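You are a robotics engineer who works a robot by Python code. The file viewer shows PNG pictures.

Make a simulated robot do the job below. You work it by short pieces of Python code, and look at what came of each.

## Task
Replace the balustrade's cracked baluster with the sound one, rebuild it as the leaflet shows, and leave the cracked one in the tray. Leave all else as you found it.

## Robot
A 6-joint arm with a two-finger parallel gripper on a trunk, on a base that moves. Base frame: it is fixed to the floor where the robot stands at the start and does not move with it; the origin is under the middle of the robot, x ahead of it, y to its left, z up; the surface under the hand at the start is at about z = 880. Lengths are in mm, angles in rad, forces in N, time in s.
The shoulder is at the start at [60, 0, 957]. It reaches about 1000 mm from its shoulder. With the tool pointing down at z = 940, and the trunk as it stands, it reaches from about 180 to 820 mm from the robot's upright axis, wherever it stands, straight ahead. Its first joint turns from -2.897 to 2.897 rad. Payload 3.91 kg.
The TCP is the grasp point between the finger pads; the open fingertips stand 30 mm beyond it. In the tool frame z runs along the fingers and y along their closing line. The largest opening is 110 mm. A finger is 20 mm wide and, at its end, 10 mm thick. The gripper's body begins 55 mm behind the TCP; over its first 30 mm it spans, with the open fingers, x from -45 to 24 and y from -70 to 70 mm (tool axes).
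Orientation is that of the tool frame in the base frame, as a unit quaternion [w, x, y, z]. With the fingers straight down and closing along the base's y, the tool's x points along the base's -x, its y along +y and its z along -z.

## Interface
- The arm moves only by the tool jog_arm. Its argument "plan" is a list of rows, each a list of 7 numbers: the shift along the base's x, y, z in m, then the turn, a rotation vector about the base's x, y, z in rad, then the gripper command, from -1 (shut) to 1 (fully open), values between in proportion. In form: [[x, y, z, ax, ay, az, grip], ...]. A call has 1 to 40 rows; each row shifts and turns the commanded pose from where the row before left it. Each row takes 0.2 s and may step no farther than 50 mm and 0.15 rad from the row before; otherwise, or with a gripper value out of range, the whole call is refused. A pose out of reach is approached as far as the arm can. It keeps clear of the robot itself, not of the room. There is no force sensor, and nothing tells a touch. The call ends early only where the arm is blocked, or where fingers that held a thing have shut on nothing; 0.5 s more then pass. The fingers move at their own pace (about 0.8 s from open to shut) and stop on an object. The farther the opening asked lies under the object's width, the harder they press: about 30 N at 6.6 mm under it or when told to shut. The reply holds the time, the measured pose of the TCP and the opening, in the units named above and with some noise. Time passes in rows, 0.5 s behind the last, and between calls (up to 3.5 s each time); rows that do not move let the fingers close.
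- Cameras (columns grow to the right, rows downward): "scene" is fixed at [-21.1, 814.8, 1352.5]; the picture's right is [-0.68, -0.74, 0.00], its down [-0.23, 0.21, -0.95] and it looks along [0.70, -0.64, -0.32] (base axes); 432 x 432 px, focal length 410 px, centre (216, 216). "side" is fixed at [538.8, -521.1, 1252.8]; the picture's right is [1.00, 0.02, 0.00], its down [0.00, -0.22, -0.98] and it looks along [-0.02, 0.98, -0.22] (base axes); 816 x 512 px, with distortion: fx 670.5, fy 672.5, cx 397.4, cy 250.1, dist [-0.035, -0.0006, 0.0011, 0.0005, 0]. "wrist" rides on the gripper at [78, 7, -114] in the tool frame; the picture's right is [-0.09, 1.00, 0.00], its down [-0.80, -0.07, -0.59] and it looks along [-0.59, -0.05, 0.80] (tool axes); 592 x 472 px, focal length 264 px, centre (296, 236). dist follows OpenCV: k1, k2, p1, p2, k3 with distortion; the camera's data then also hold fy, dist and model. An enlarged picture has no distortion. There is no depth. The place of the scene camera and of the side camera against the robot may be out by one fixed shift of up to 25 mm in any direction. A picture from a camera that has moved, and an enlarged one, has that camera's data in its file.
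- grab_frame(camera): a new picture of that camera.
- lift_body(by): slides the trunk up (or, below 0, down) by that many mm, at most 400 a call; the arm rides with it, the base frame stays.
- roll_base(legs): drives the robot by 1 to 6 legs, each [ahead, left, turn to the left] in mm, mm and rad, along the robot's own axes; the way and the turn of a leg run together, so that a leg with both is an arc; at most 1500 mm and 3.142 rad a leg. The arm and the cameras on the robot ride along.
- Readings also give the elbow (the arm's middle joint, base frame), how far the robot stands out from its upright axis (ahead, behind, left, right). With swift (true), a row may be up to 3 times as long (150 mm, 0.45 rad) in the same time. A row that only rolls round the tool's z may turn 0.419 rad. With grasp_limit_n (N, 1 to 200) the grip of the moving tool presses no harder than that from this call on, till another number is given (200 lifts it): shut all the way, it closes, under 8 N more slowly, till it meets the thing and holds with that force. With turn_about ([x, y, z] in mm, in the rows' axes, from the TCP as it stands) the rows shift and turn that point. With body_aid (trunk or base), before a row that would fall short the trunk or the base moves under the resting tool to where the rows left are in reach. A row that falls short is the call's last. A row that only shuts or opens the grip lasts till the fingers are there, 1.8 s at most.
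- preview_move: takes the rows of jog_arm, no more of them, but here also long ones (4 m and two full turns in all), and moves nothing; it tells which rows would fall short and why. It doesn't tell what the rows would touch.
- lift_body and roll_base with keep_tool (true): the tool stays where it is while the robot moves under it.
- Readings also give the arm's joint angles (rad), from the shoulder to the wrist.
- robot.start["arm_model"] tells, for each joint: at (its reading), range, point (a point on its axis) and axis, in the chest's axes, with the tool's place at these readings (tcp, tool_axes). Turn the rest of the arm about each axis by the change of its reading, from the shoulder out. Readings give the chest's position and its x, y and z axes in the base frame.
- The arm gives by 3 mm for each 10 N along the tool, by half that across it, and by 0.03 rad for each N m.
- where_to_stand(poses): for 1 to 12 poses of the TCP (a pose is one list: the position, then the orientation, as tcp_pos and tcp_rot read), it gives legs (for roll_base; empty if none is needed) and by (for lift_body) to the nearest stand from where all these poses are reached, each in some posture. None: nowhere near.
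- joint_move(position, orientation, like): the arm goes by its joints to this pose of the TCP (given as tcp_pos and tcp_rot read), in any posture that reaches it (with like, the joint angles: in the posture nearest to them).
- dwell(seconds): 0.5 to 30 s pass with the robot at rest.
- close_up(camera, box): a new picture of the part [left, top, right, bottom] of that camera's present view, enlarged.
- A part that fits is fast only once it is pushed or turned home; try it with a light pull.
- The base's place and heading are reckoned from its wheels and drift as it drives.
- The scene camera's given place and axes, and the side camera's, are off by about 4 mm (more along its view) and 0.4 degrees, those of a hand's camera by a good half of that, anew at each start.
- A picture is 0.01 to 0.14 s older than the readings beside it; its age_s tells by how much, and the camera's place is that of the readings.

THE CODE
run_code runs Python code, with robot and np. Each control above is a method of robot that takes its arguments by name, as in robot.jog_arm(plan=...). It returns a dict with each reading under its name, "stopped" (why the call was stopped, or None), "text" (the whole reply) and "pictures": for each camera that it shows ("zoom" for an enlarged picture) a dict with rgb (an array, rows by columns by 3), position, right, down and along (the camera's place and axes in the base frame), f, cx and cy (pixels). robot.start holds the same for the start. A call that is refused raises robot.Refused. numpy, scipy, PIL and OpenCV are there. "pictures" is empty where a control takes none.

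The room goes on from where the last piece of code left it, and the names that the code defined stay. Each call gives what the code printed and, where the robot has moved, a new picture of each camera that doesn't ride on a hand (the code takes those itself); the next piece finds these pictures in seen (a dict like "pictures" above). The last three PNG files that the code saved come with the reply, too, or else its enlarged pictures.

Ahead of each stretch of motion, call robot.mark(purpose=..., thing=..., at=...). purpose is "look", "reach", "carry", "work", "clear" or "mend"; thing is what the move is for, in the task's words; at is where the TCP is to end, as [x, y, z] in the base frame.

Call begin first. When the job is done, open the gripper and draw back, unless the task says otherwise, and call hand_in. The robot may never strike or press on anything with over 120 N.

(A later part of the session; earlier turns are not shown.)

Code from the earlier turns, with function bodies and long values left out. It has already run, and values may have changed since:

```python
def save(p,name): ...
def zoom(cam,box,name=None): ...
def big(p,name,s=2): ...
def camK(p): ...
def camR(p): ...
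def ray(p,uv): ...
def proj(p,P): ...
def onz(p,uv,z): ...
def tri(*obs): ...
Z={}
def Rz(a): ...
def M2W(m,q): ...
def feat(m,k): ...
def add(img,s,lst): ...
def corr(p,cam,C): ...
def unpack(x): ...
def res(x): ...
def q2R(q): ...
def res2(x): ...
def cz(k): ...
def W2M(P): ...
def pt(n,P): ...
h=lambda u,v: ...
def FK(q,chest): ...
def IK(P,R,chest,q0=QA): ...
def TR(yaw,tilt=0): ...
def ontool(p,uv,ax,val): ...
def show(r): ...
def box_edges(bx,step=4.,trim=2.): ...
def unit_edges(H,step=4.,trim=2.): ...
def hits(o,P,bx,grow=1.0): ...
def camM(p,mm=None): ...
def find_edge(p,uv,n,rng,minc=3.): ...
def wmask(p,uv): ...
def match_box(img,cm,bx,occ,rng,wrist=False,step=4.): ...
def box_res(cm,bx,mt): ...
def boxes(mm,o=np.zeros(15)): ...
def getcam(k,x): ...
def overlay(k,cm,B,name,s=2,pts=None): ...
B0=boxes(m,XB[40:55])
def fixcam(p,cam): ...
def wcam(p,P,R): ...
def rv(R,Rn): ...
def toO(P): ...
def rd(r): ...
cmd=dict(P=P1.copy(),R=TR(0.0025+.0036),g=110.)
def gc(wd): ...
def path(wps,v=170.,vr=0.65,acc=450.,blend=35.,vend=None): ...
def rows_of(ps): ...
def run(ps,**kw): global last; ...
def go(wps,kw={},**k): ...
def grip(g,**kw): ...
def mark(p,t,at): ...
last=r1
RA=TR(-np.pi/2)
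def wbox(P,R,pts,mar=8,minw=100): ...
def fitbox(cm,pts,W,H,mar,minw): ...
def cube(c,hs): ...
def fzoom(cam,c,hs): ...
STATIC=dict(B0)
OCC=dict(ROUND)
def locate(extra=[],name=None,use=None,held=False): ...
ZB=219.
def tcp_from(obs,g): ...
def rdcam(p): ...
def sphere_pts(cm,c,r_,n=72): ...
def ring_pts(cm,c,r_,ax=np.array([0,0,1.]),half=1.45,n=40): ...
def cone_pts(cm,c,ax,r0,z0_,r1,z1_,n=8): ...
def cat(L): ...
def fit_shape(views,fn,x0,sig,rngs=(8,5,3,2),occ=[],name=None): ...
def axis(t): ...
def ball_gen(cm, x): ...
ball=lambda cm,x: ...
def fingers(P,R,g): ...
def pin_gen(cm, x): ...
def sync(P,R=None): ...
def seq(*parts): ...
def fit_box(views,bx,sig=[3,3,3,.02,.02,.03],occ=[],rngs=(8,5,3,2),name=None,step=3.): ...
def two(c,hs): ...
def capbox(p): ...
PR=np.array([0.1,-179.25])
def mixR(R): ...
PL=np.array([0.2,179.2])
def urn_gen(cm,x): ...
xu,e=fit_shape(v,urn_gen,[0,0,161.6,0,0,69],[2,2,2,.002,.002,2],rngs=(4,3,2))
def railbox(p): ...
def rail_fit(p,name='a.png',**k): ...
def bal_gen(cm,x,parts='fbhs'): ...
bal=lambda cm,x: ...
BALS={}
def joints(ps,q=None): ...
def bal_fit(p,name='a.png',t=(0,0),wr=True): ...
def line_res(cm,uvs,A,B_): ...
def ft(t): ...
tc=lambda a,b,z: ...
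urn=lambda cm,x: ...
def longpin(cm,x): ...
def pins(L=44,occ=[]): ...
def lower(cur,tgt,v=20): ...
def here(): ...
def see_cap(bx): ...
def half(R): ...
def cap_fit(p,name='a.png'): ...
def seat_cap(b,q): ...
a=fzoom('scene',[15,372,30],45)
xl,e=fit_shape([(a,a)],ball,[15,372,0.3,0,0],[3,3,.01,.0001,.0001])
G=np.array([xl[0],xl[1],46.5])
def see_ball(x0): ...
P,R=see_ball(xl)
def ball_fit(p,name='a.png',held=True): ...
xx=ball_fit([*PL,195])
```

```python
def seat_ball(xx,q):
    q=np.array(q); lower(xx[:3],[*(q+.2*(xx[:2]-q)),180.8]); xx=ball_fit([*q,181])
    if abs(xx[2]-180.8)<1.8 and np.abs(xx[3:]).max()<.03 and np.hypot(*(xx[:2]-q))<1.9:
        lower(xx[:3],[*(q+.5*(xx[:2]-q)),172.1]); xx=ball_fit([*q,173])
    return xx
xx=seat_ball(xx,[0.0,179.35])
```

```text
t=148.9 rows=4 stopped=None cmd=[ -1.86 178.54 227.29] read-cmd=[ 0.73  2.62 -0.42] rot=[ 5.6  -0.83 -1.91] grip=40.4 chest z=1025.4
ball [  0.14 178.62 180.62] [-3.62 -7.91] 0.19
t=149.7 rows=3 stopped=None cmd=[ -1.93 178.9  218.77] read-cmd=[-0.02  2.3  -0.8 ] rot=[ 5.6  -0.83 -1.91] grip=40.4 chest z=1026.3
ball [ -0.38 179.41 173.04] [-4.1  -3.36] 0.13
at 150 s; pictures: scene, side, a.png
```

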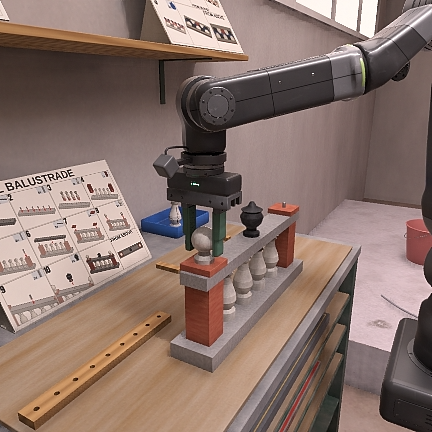

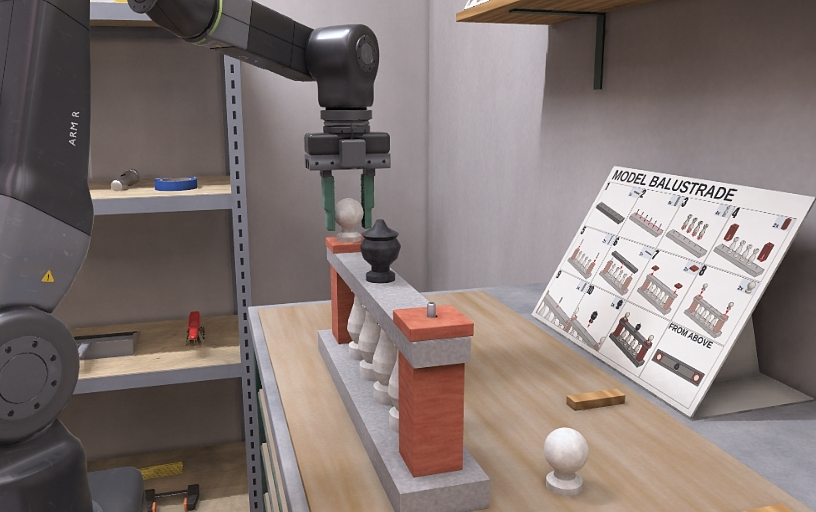

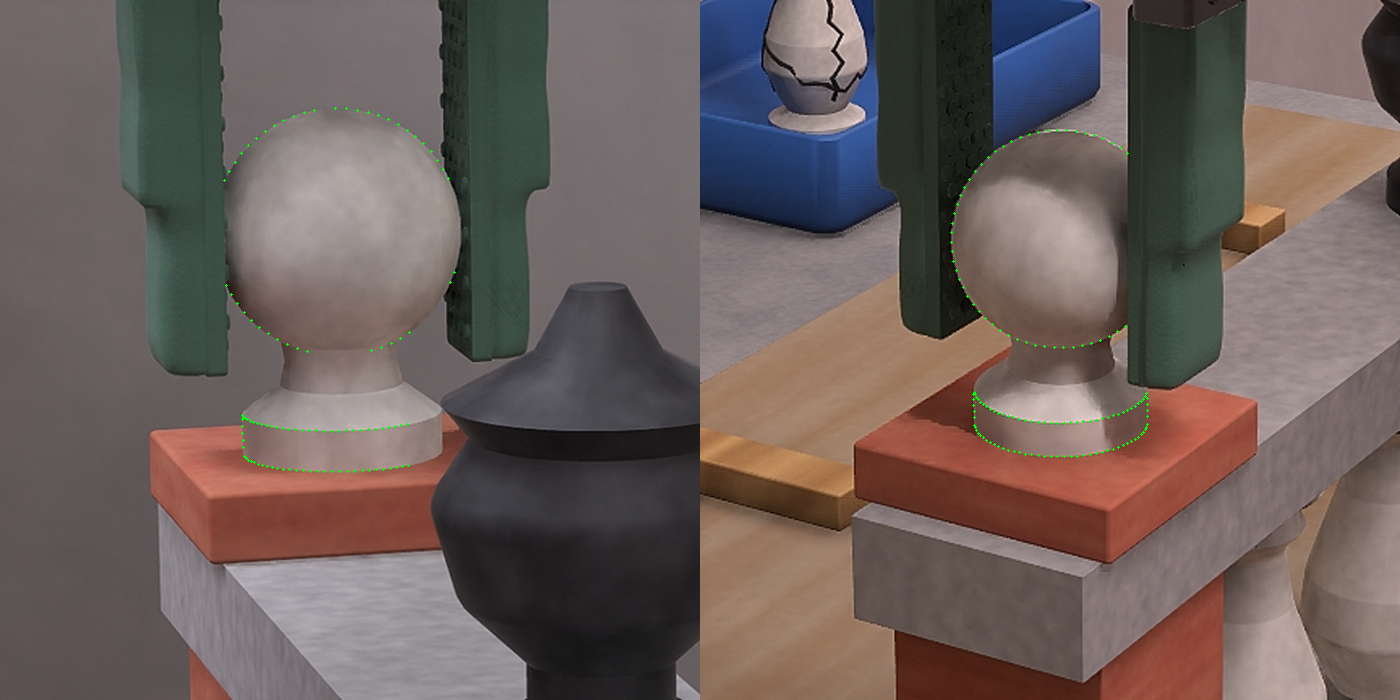

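```python
xr,e=fit_shape(two([125,-210,30],45)[:1],ball,[126,-211,0.3,0,0],[3,3,.01,.0001,.0001],rngs=(14,8,5,3,2)); print('ballR',xr,e)
sync(np.array([-.6,180.5,219.]),half(rd(last)[1]))
mark('clear','left ball',[0,180,280]); grip(68)
G=np.array([xr[0],xr[1],46.5]); mark('reach','right ball',G)
go([([-.6,180.5,288],None,68,150),([115,10,278],RA,None),([*G[:2],165],None,None),(G+[0,0,16],None,None,140)],blend=35,v=220)
P,R=see_ball(xr)
```

```text
ballR [ 125.41 -211.33    0.3    -0.     -0.  ] 0.14
t=150.5 rows=1 stopped=None cmd=[ -0.6 180.5 219. ] read-cmd=[-0.93  1.4  -1.93] rot=[ 2.24 -0.33 -1.34] grip=67.7 chest z=1026.2
t=155.4 rows=19 stopped=None cmd=[ 125.41 -211.33   62.5 ] read-cmd=[-2.31  1.57 -1.13] rot=[ 1.19 -1.61 -1.91] grip=67.7 chest z=1025.9
TCP-cmd [-1.19  0.7   1.06] [ 0.76 -2.11 -0.57] 0.12
at 155 s; pictures: scene, side, a.png
```

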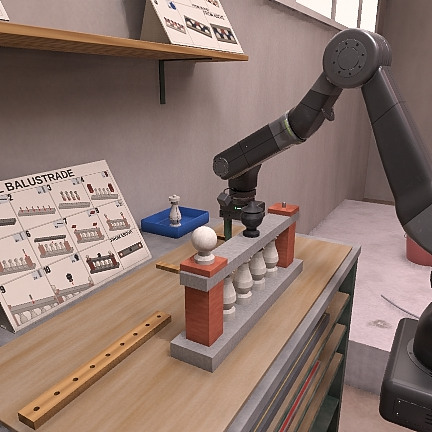

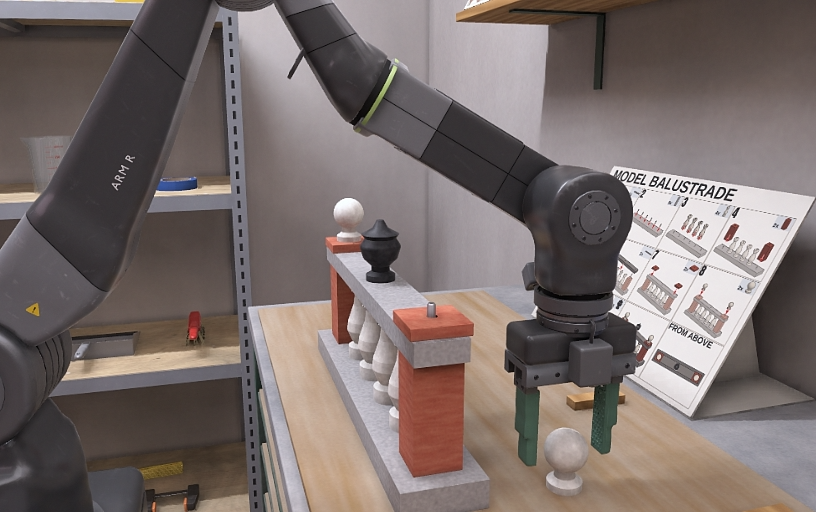

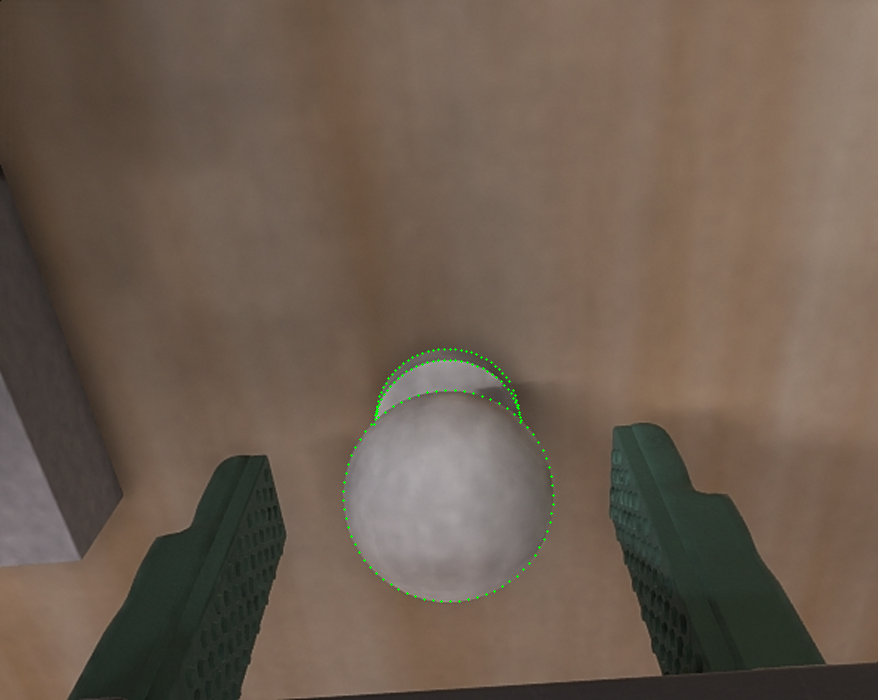

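```python
sync(P+[.4,0,-.4],half(R))
run(seq(('p',[(G+[0,0,6],RA,None,45),(G,None,None,40)]),('g',0)))
assert 38<last['grip_width']<43
mark('carry','right ball',[*PR,ZB]); OCC.pop('ballR')
go([([*G[:2],258],None,None),([-1,-179.8,260],None,None),([-1,-179.8,195+46.2],None,None,45)],blend=45,v=190)
xx=ball_fit([*PR,195]); pr,e=fit_shape(two([*PR,175],35),longpin,[*PR,185,0,0,11],[2,2,1,.02,.02,.001],rngs=(6,4,3,2)); print('pin',pr[:3],e)
```

```text
t=157.4 rows=4 stopped=None cmd=[ 125.41 -211.33   46.5 ] read-cmd=[ 0.11  1.99 -2.73] rot=[ 3.21  2.39 -1.91] grip=40.4 chest z=1025.9
t=160.6 rows=14 stopped=None cmd=[  -1.  -179.8  241.2] read-cmd=[ 0.57  0.3  -3.93] rot=[ 3.21  2.39 -1.91] grip=40.4 chest z=1026.7
ball [   0.18 -180.8   192.16] [ 2.69 -1.74] 0.11
pin [   0.23 -179.98  185.08] 0.1
at 161 s; pictures: scene, side, a.png
```

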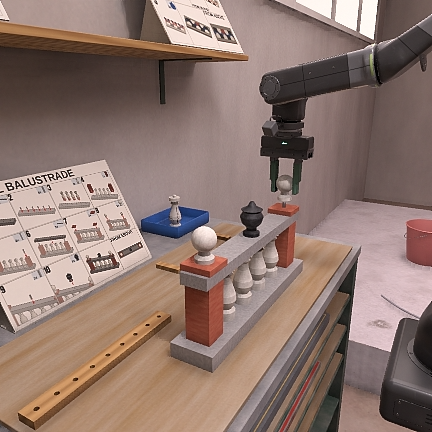

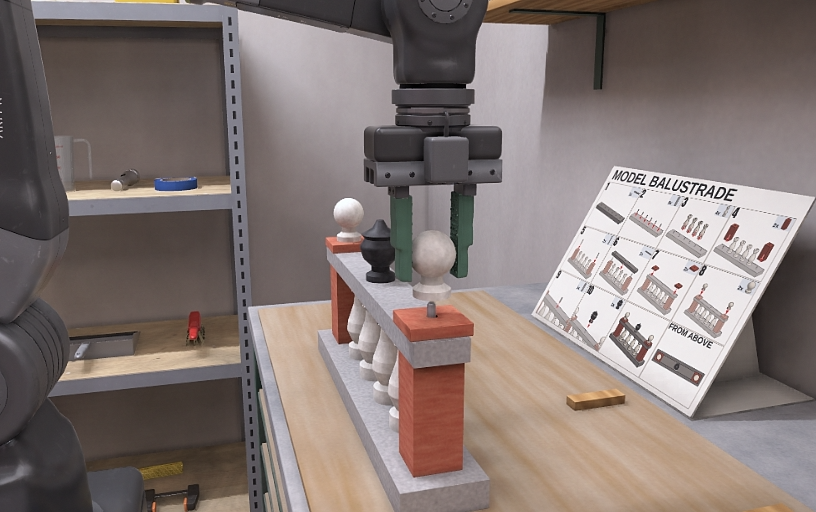

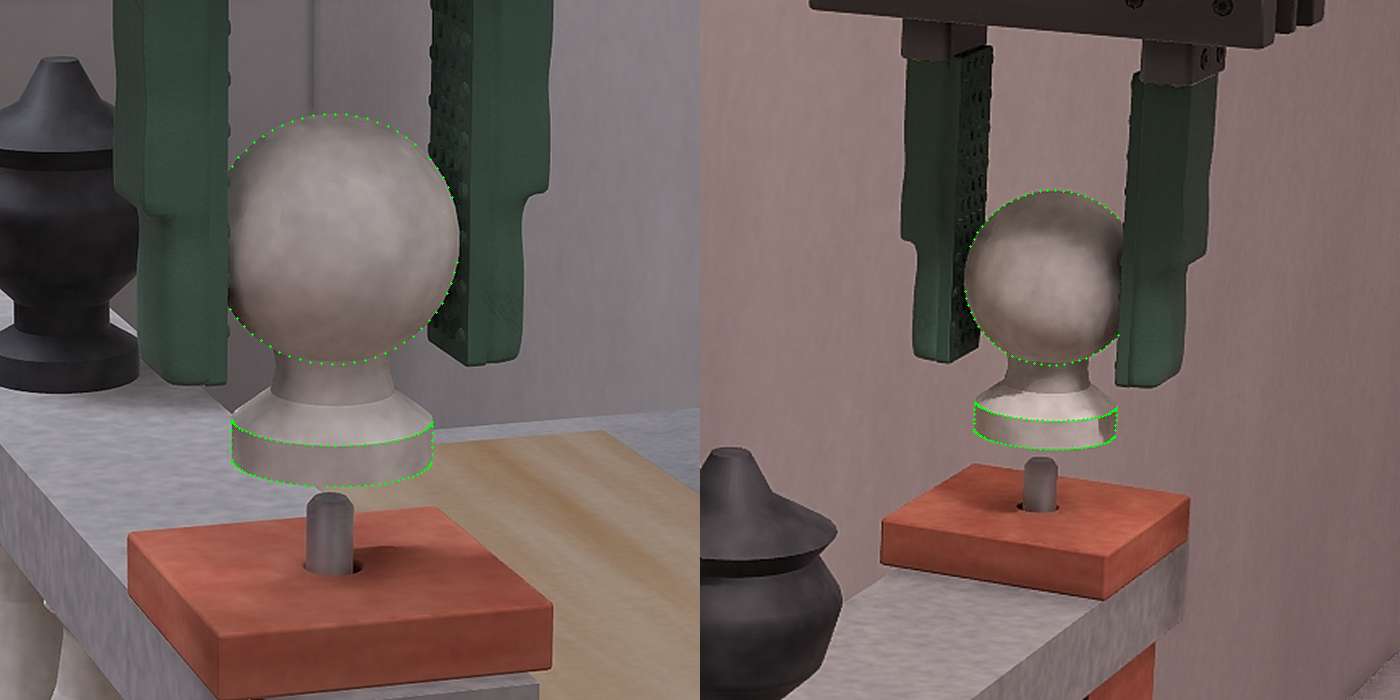

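```python
xx=seat_ball(xx,[0.2,-179.75])
```

```text
t=161.7 rows=4 stopped=None cmd=[  -0.99 -178.96  229.84] read-cmd=[ 0.1   2.1  -2.17] rot=[ 3.21  2.39 -1.91] grip=40.4 chest z=1026.7
ball [  -0.13 -178.94  182.24] [ 1.92 -2.01] 0.13
t=162.6 rows=3 stopped=None cmd=[  -0.82 -179.37  219.7 ] read-cmd=[ 0.34  1.45 -1.83] rot=[ 3.21  2.39 -1.91] grip=40.4 chest z=1026.8
ball [   0.21 -180.62  173.1 ] [ 2.75 -2.26] 0.1
at 163 s; pictures: scene, side, a.png
```

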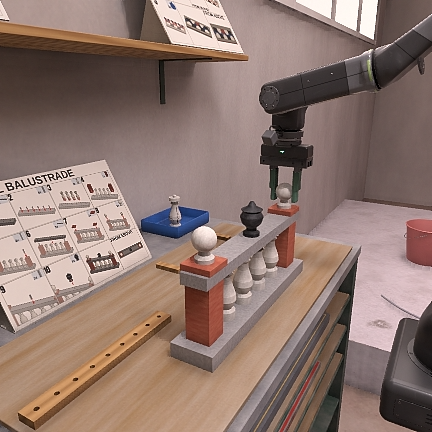

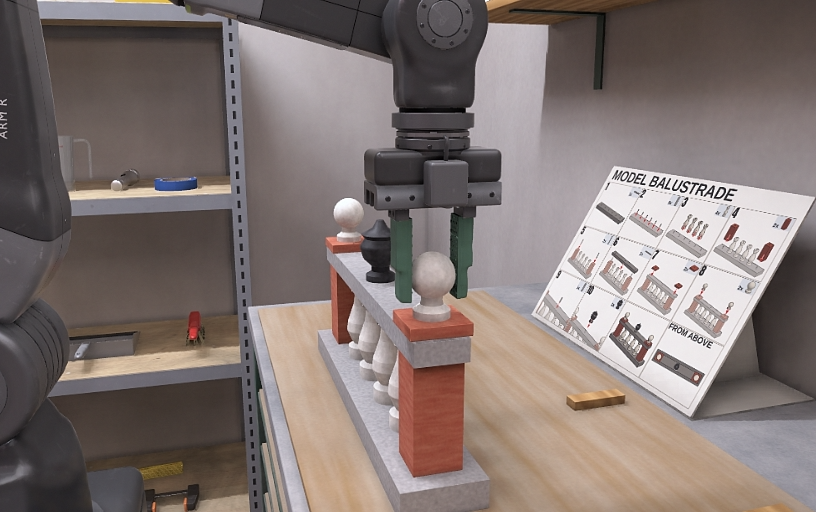

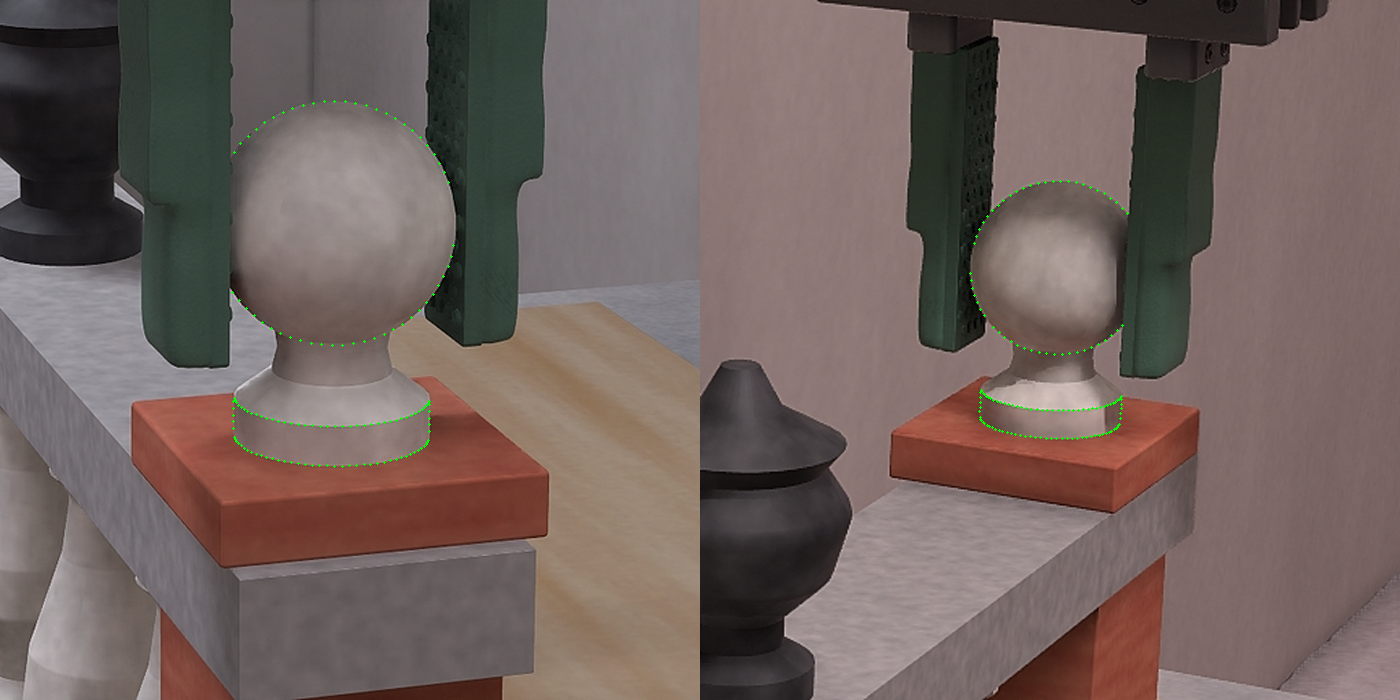

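```python
end=np.array([-70,-179,350.])
mark('clear','right ball',end); grip(75)
go([(cmd['P']+[0,0,80],None,110,150),(end,None,None)],blend=30)
print('rail'); b,vv=rail_fit([0,0,139.6],name=None)
for q in (PL,PR):
    print('cap'); fit_box(two([*q,160],45),capbox([*q,161.3]),occ=[(q[0],q[1],173,232,21,21,0.),OCC['urn']]); ball_fit([*q,173],name=None,held=False)
x2,e=fit_shape(two([0,0,195],55),urn,[0,0,161.2,0,0],[2,2,2,.01,.01],rngs=(8,5,3,2)); print('urn',x2[:3],x2[3:]*1000,'start',xu[:3])
for i in range(4):
    vb=two([0,BALS[i][1],70],[25,25,55]); oc=[OCC[f'bal{j}'] for j in range(4) if j!=i]+[STATIC['postL'],STATIC['postR'],STATIC['rail']]
    xx,e=fit_shape(vb,bal,BALS[i],[2,2,1,.005,.005],occ=oc,rngs=(6,4,3,2)); print(i,xx[:3]-BALS[i][:3],xx[3:]*1000,e)
print('base'); fit_box(two([0,190,20],55)+two([0,-190,20],55),B0['base'],occ=list(OCC.values())+[STATIC['postL'],STATIC['postR'],STATIC['rail']])
big(zoom('scene',[130,170,330,380]),'a.png'); save(zoom('side',[290,190,520,512]),'b.png')
s0=Z['sc_full']['rgb']; s1=robot.grab_frame(camera='scene')['pictures']['scene']['rgb']; save(np.hstack([s0,s1]),'c.png')
```

```text
t=163.5 rows=1 stopped=None cmd=[  -0.82 -179.37  219.7 ] read-cmd=[ 0.48  0.15 -2.33] rot=[ 3.21  2.39 -1.91] grip=75.4 chest z=1026.7
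t=166.1 rows=8 stopped=None cmd=[ -70. -179.  350.] read-cmd=[-0.4   2.32 -2.63] rot=[ 3.21  2.39 -1.91] grip=110.4 chest z=1026.7
rail
box centre [ -1.01   1.08 150.5 ] bottom 139.64 rot [ 2.07 -0.96  1.68] n 827 med 0.1
 hole L [ -1.1  180.4  140.02]  hole R [  -0.5  -178.1   139.27]
cap
box centre [ -0.01 179.72 166.88] bottom 161.32 rot [ 1.11 -2.53  0.05] n 148 med 0.22
ball [ -0.37 179.48 173.02] [ 0.97 -5.2 ] 0.12
cap
box centre [   0.75 -180.34  166.93] bottom 161.38 rot [ -2.39  -0.95 -11.04] n 174 med 0.18
ball [   0.23 -180.68  173.11] [ 0.35 -0.39] 0.09
urn [ -0.7    0.32 161.16] [ 1.01 -0.52] start [  0.18  -0.04 161.15]
0 [ 0.03  0.03 -0.03] [ 0.3  -1.15] 0.12
1 [ 0.    0.05 -0.02] [ 0.9  -0.94] 0.11
2 [-0.89 -0.14 -0.02] [ 1.16 -2.3 ] 0.07
3 [ 0.03  0.09 -0.02] [ 0.13 -3.37] 0.12
base
box centre [ 0.03 -0.1  14.6 ] bottom -0.04 rot [-0.2  -0.67 -0.13] n 713 med 0.12
at 166 s; pictures: scene, side, a.png, b.png, c.png
```

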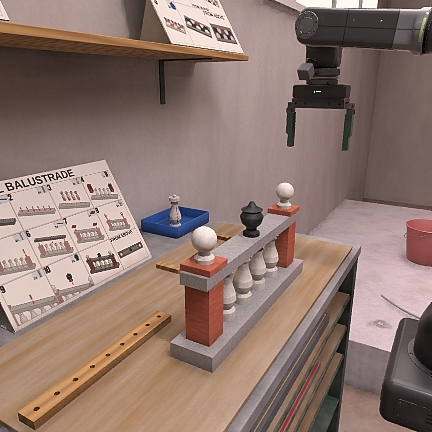

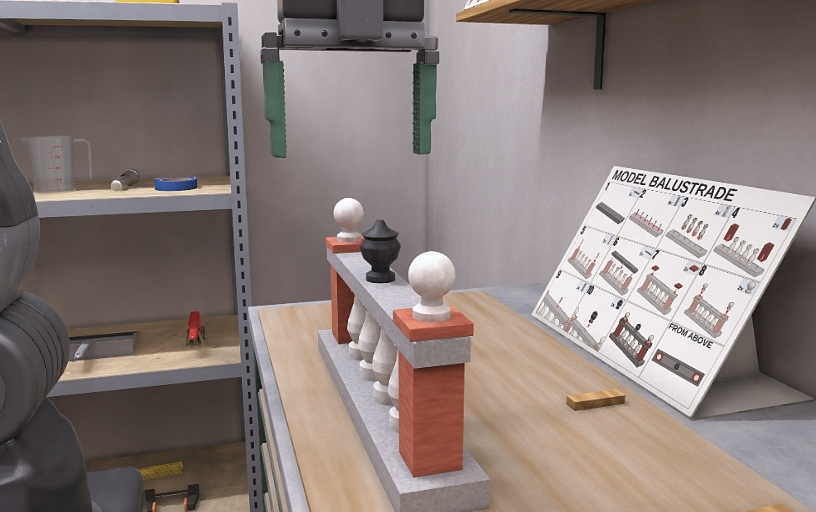

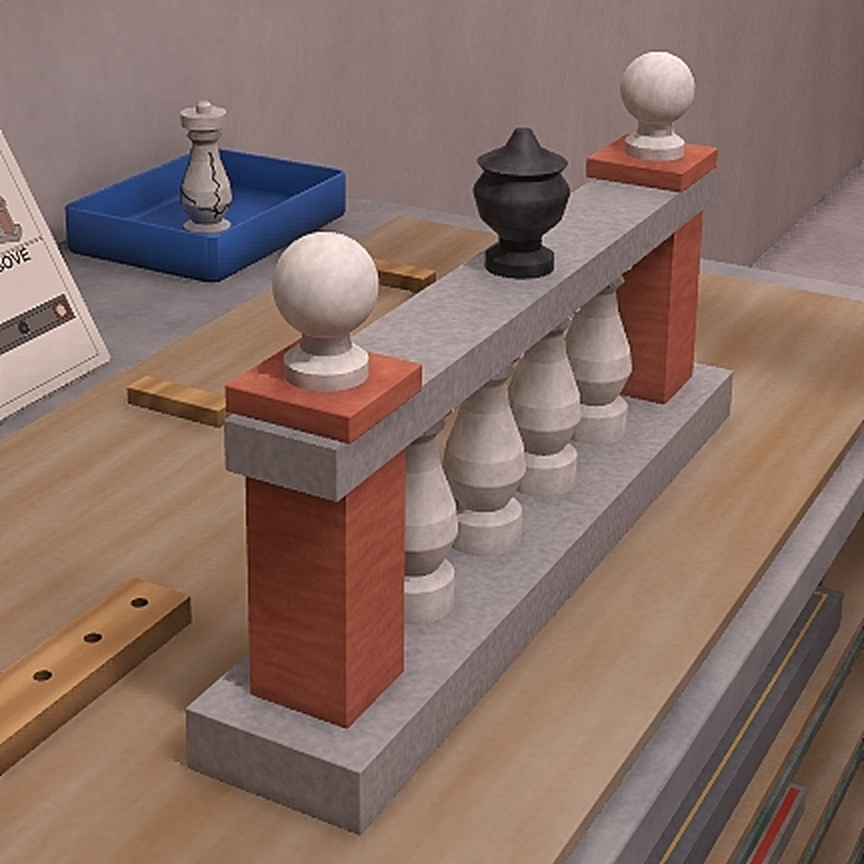

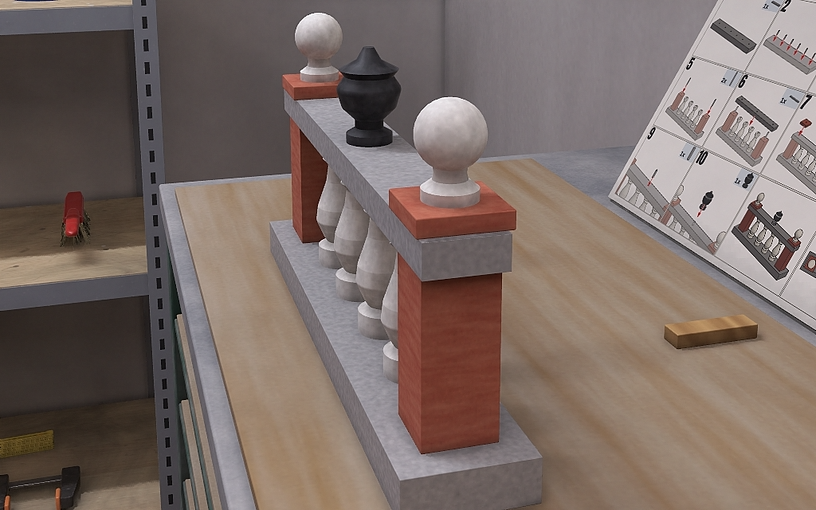

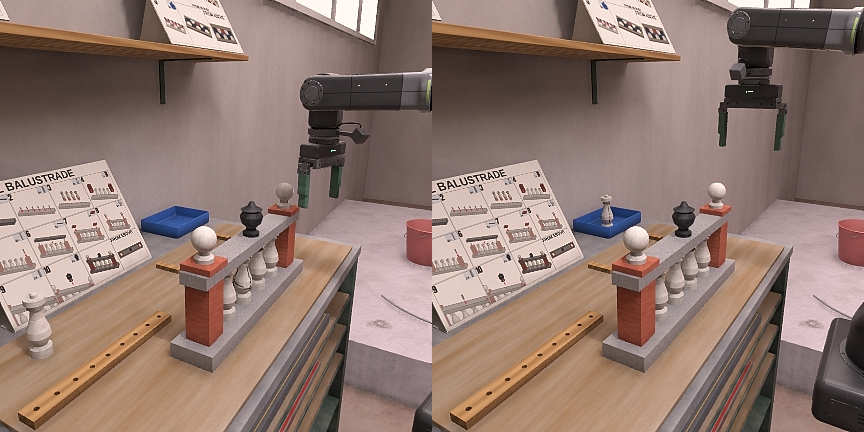

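Request:
hand_in()

```text
Handed in.
```

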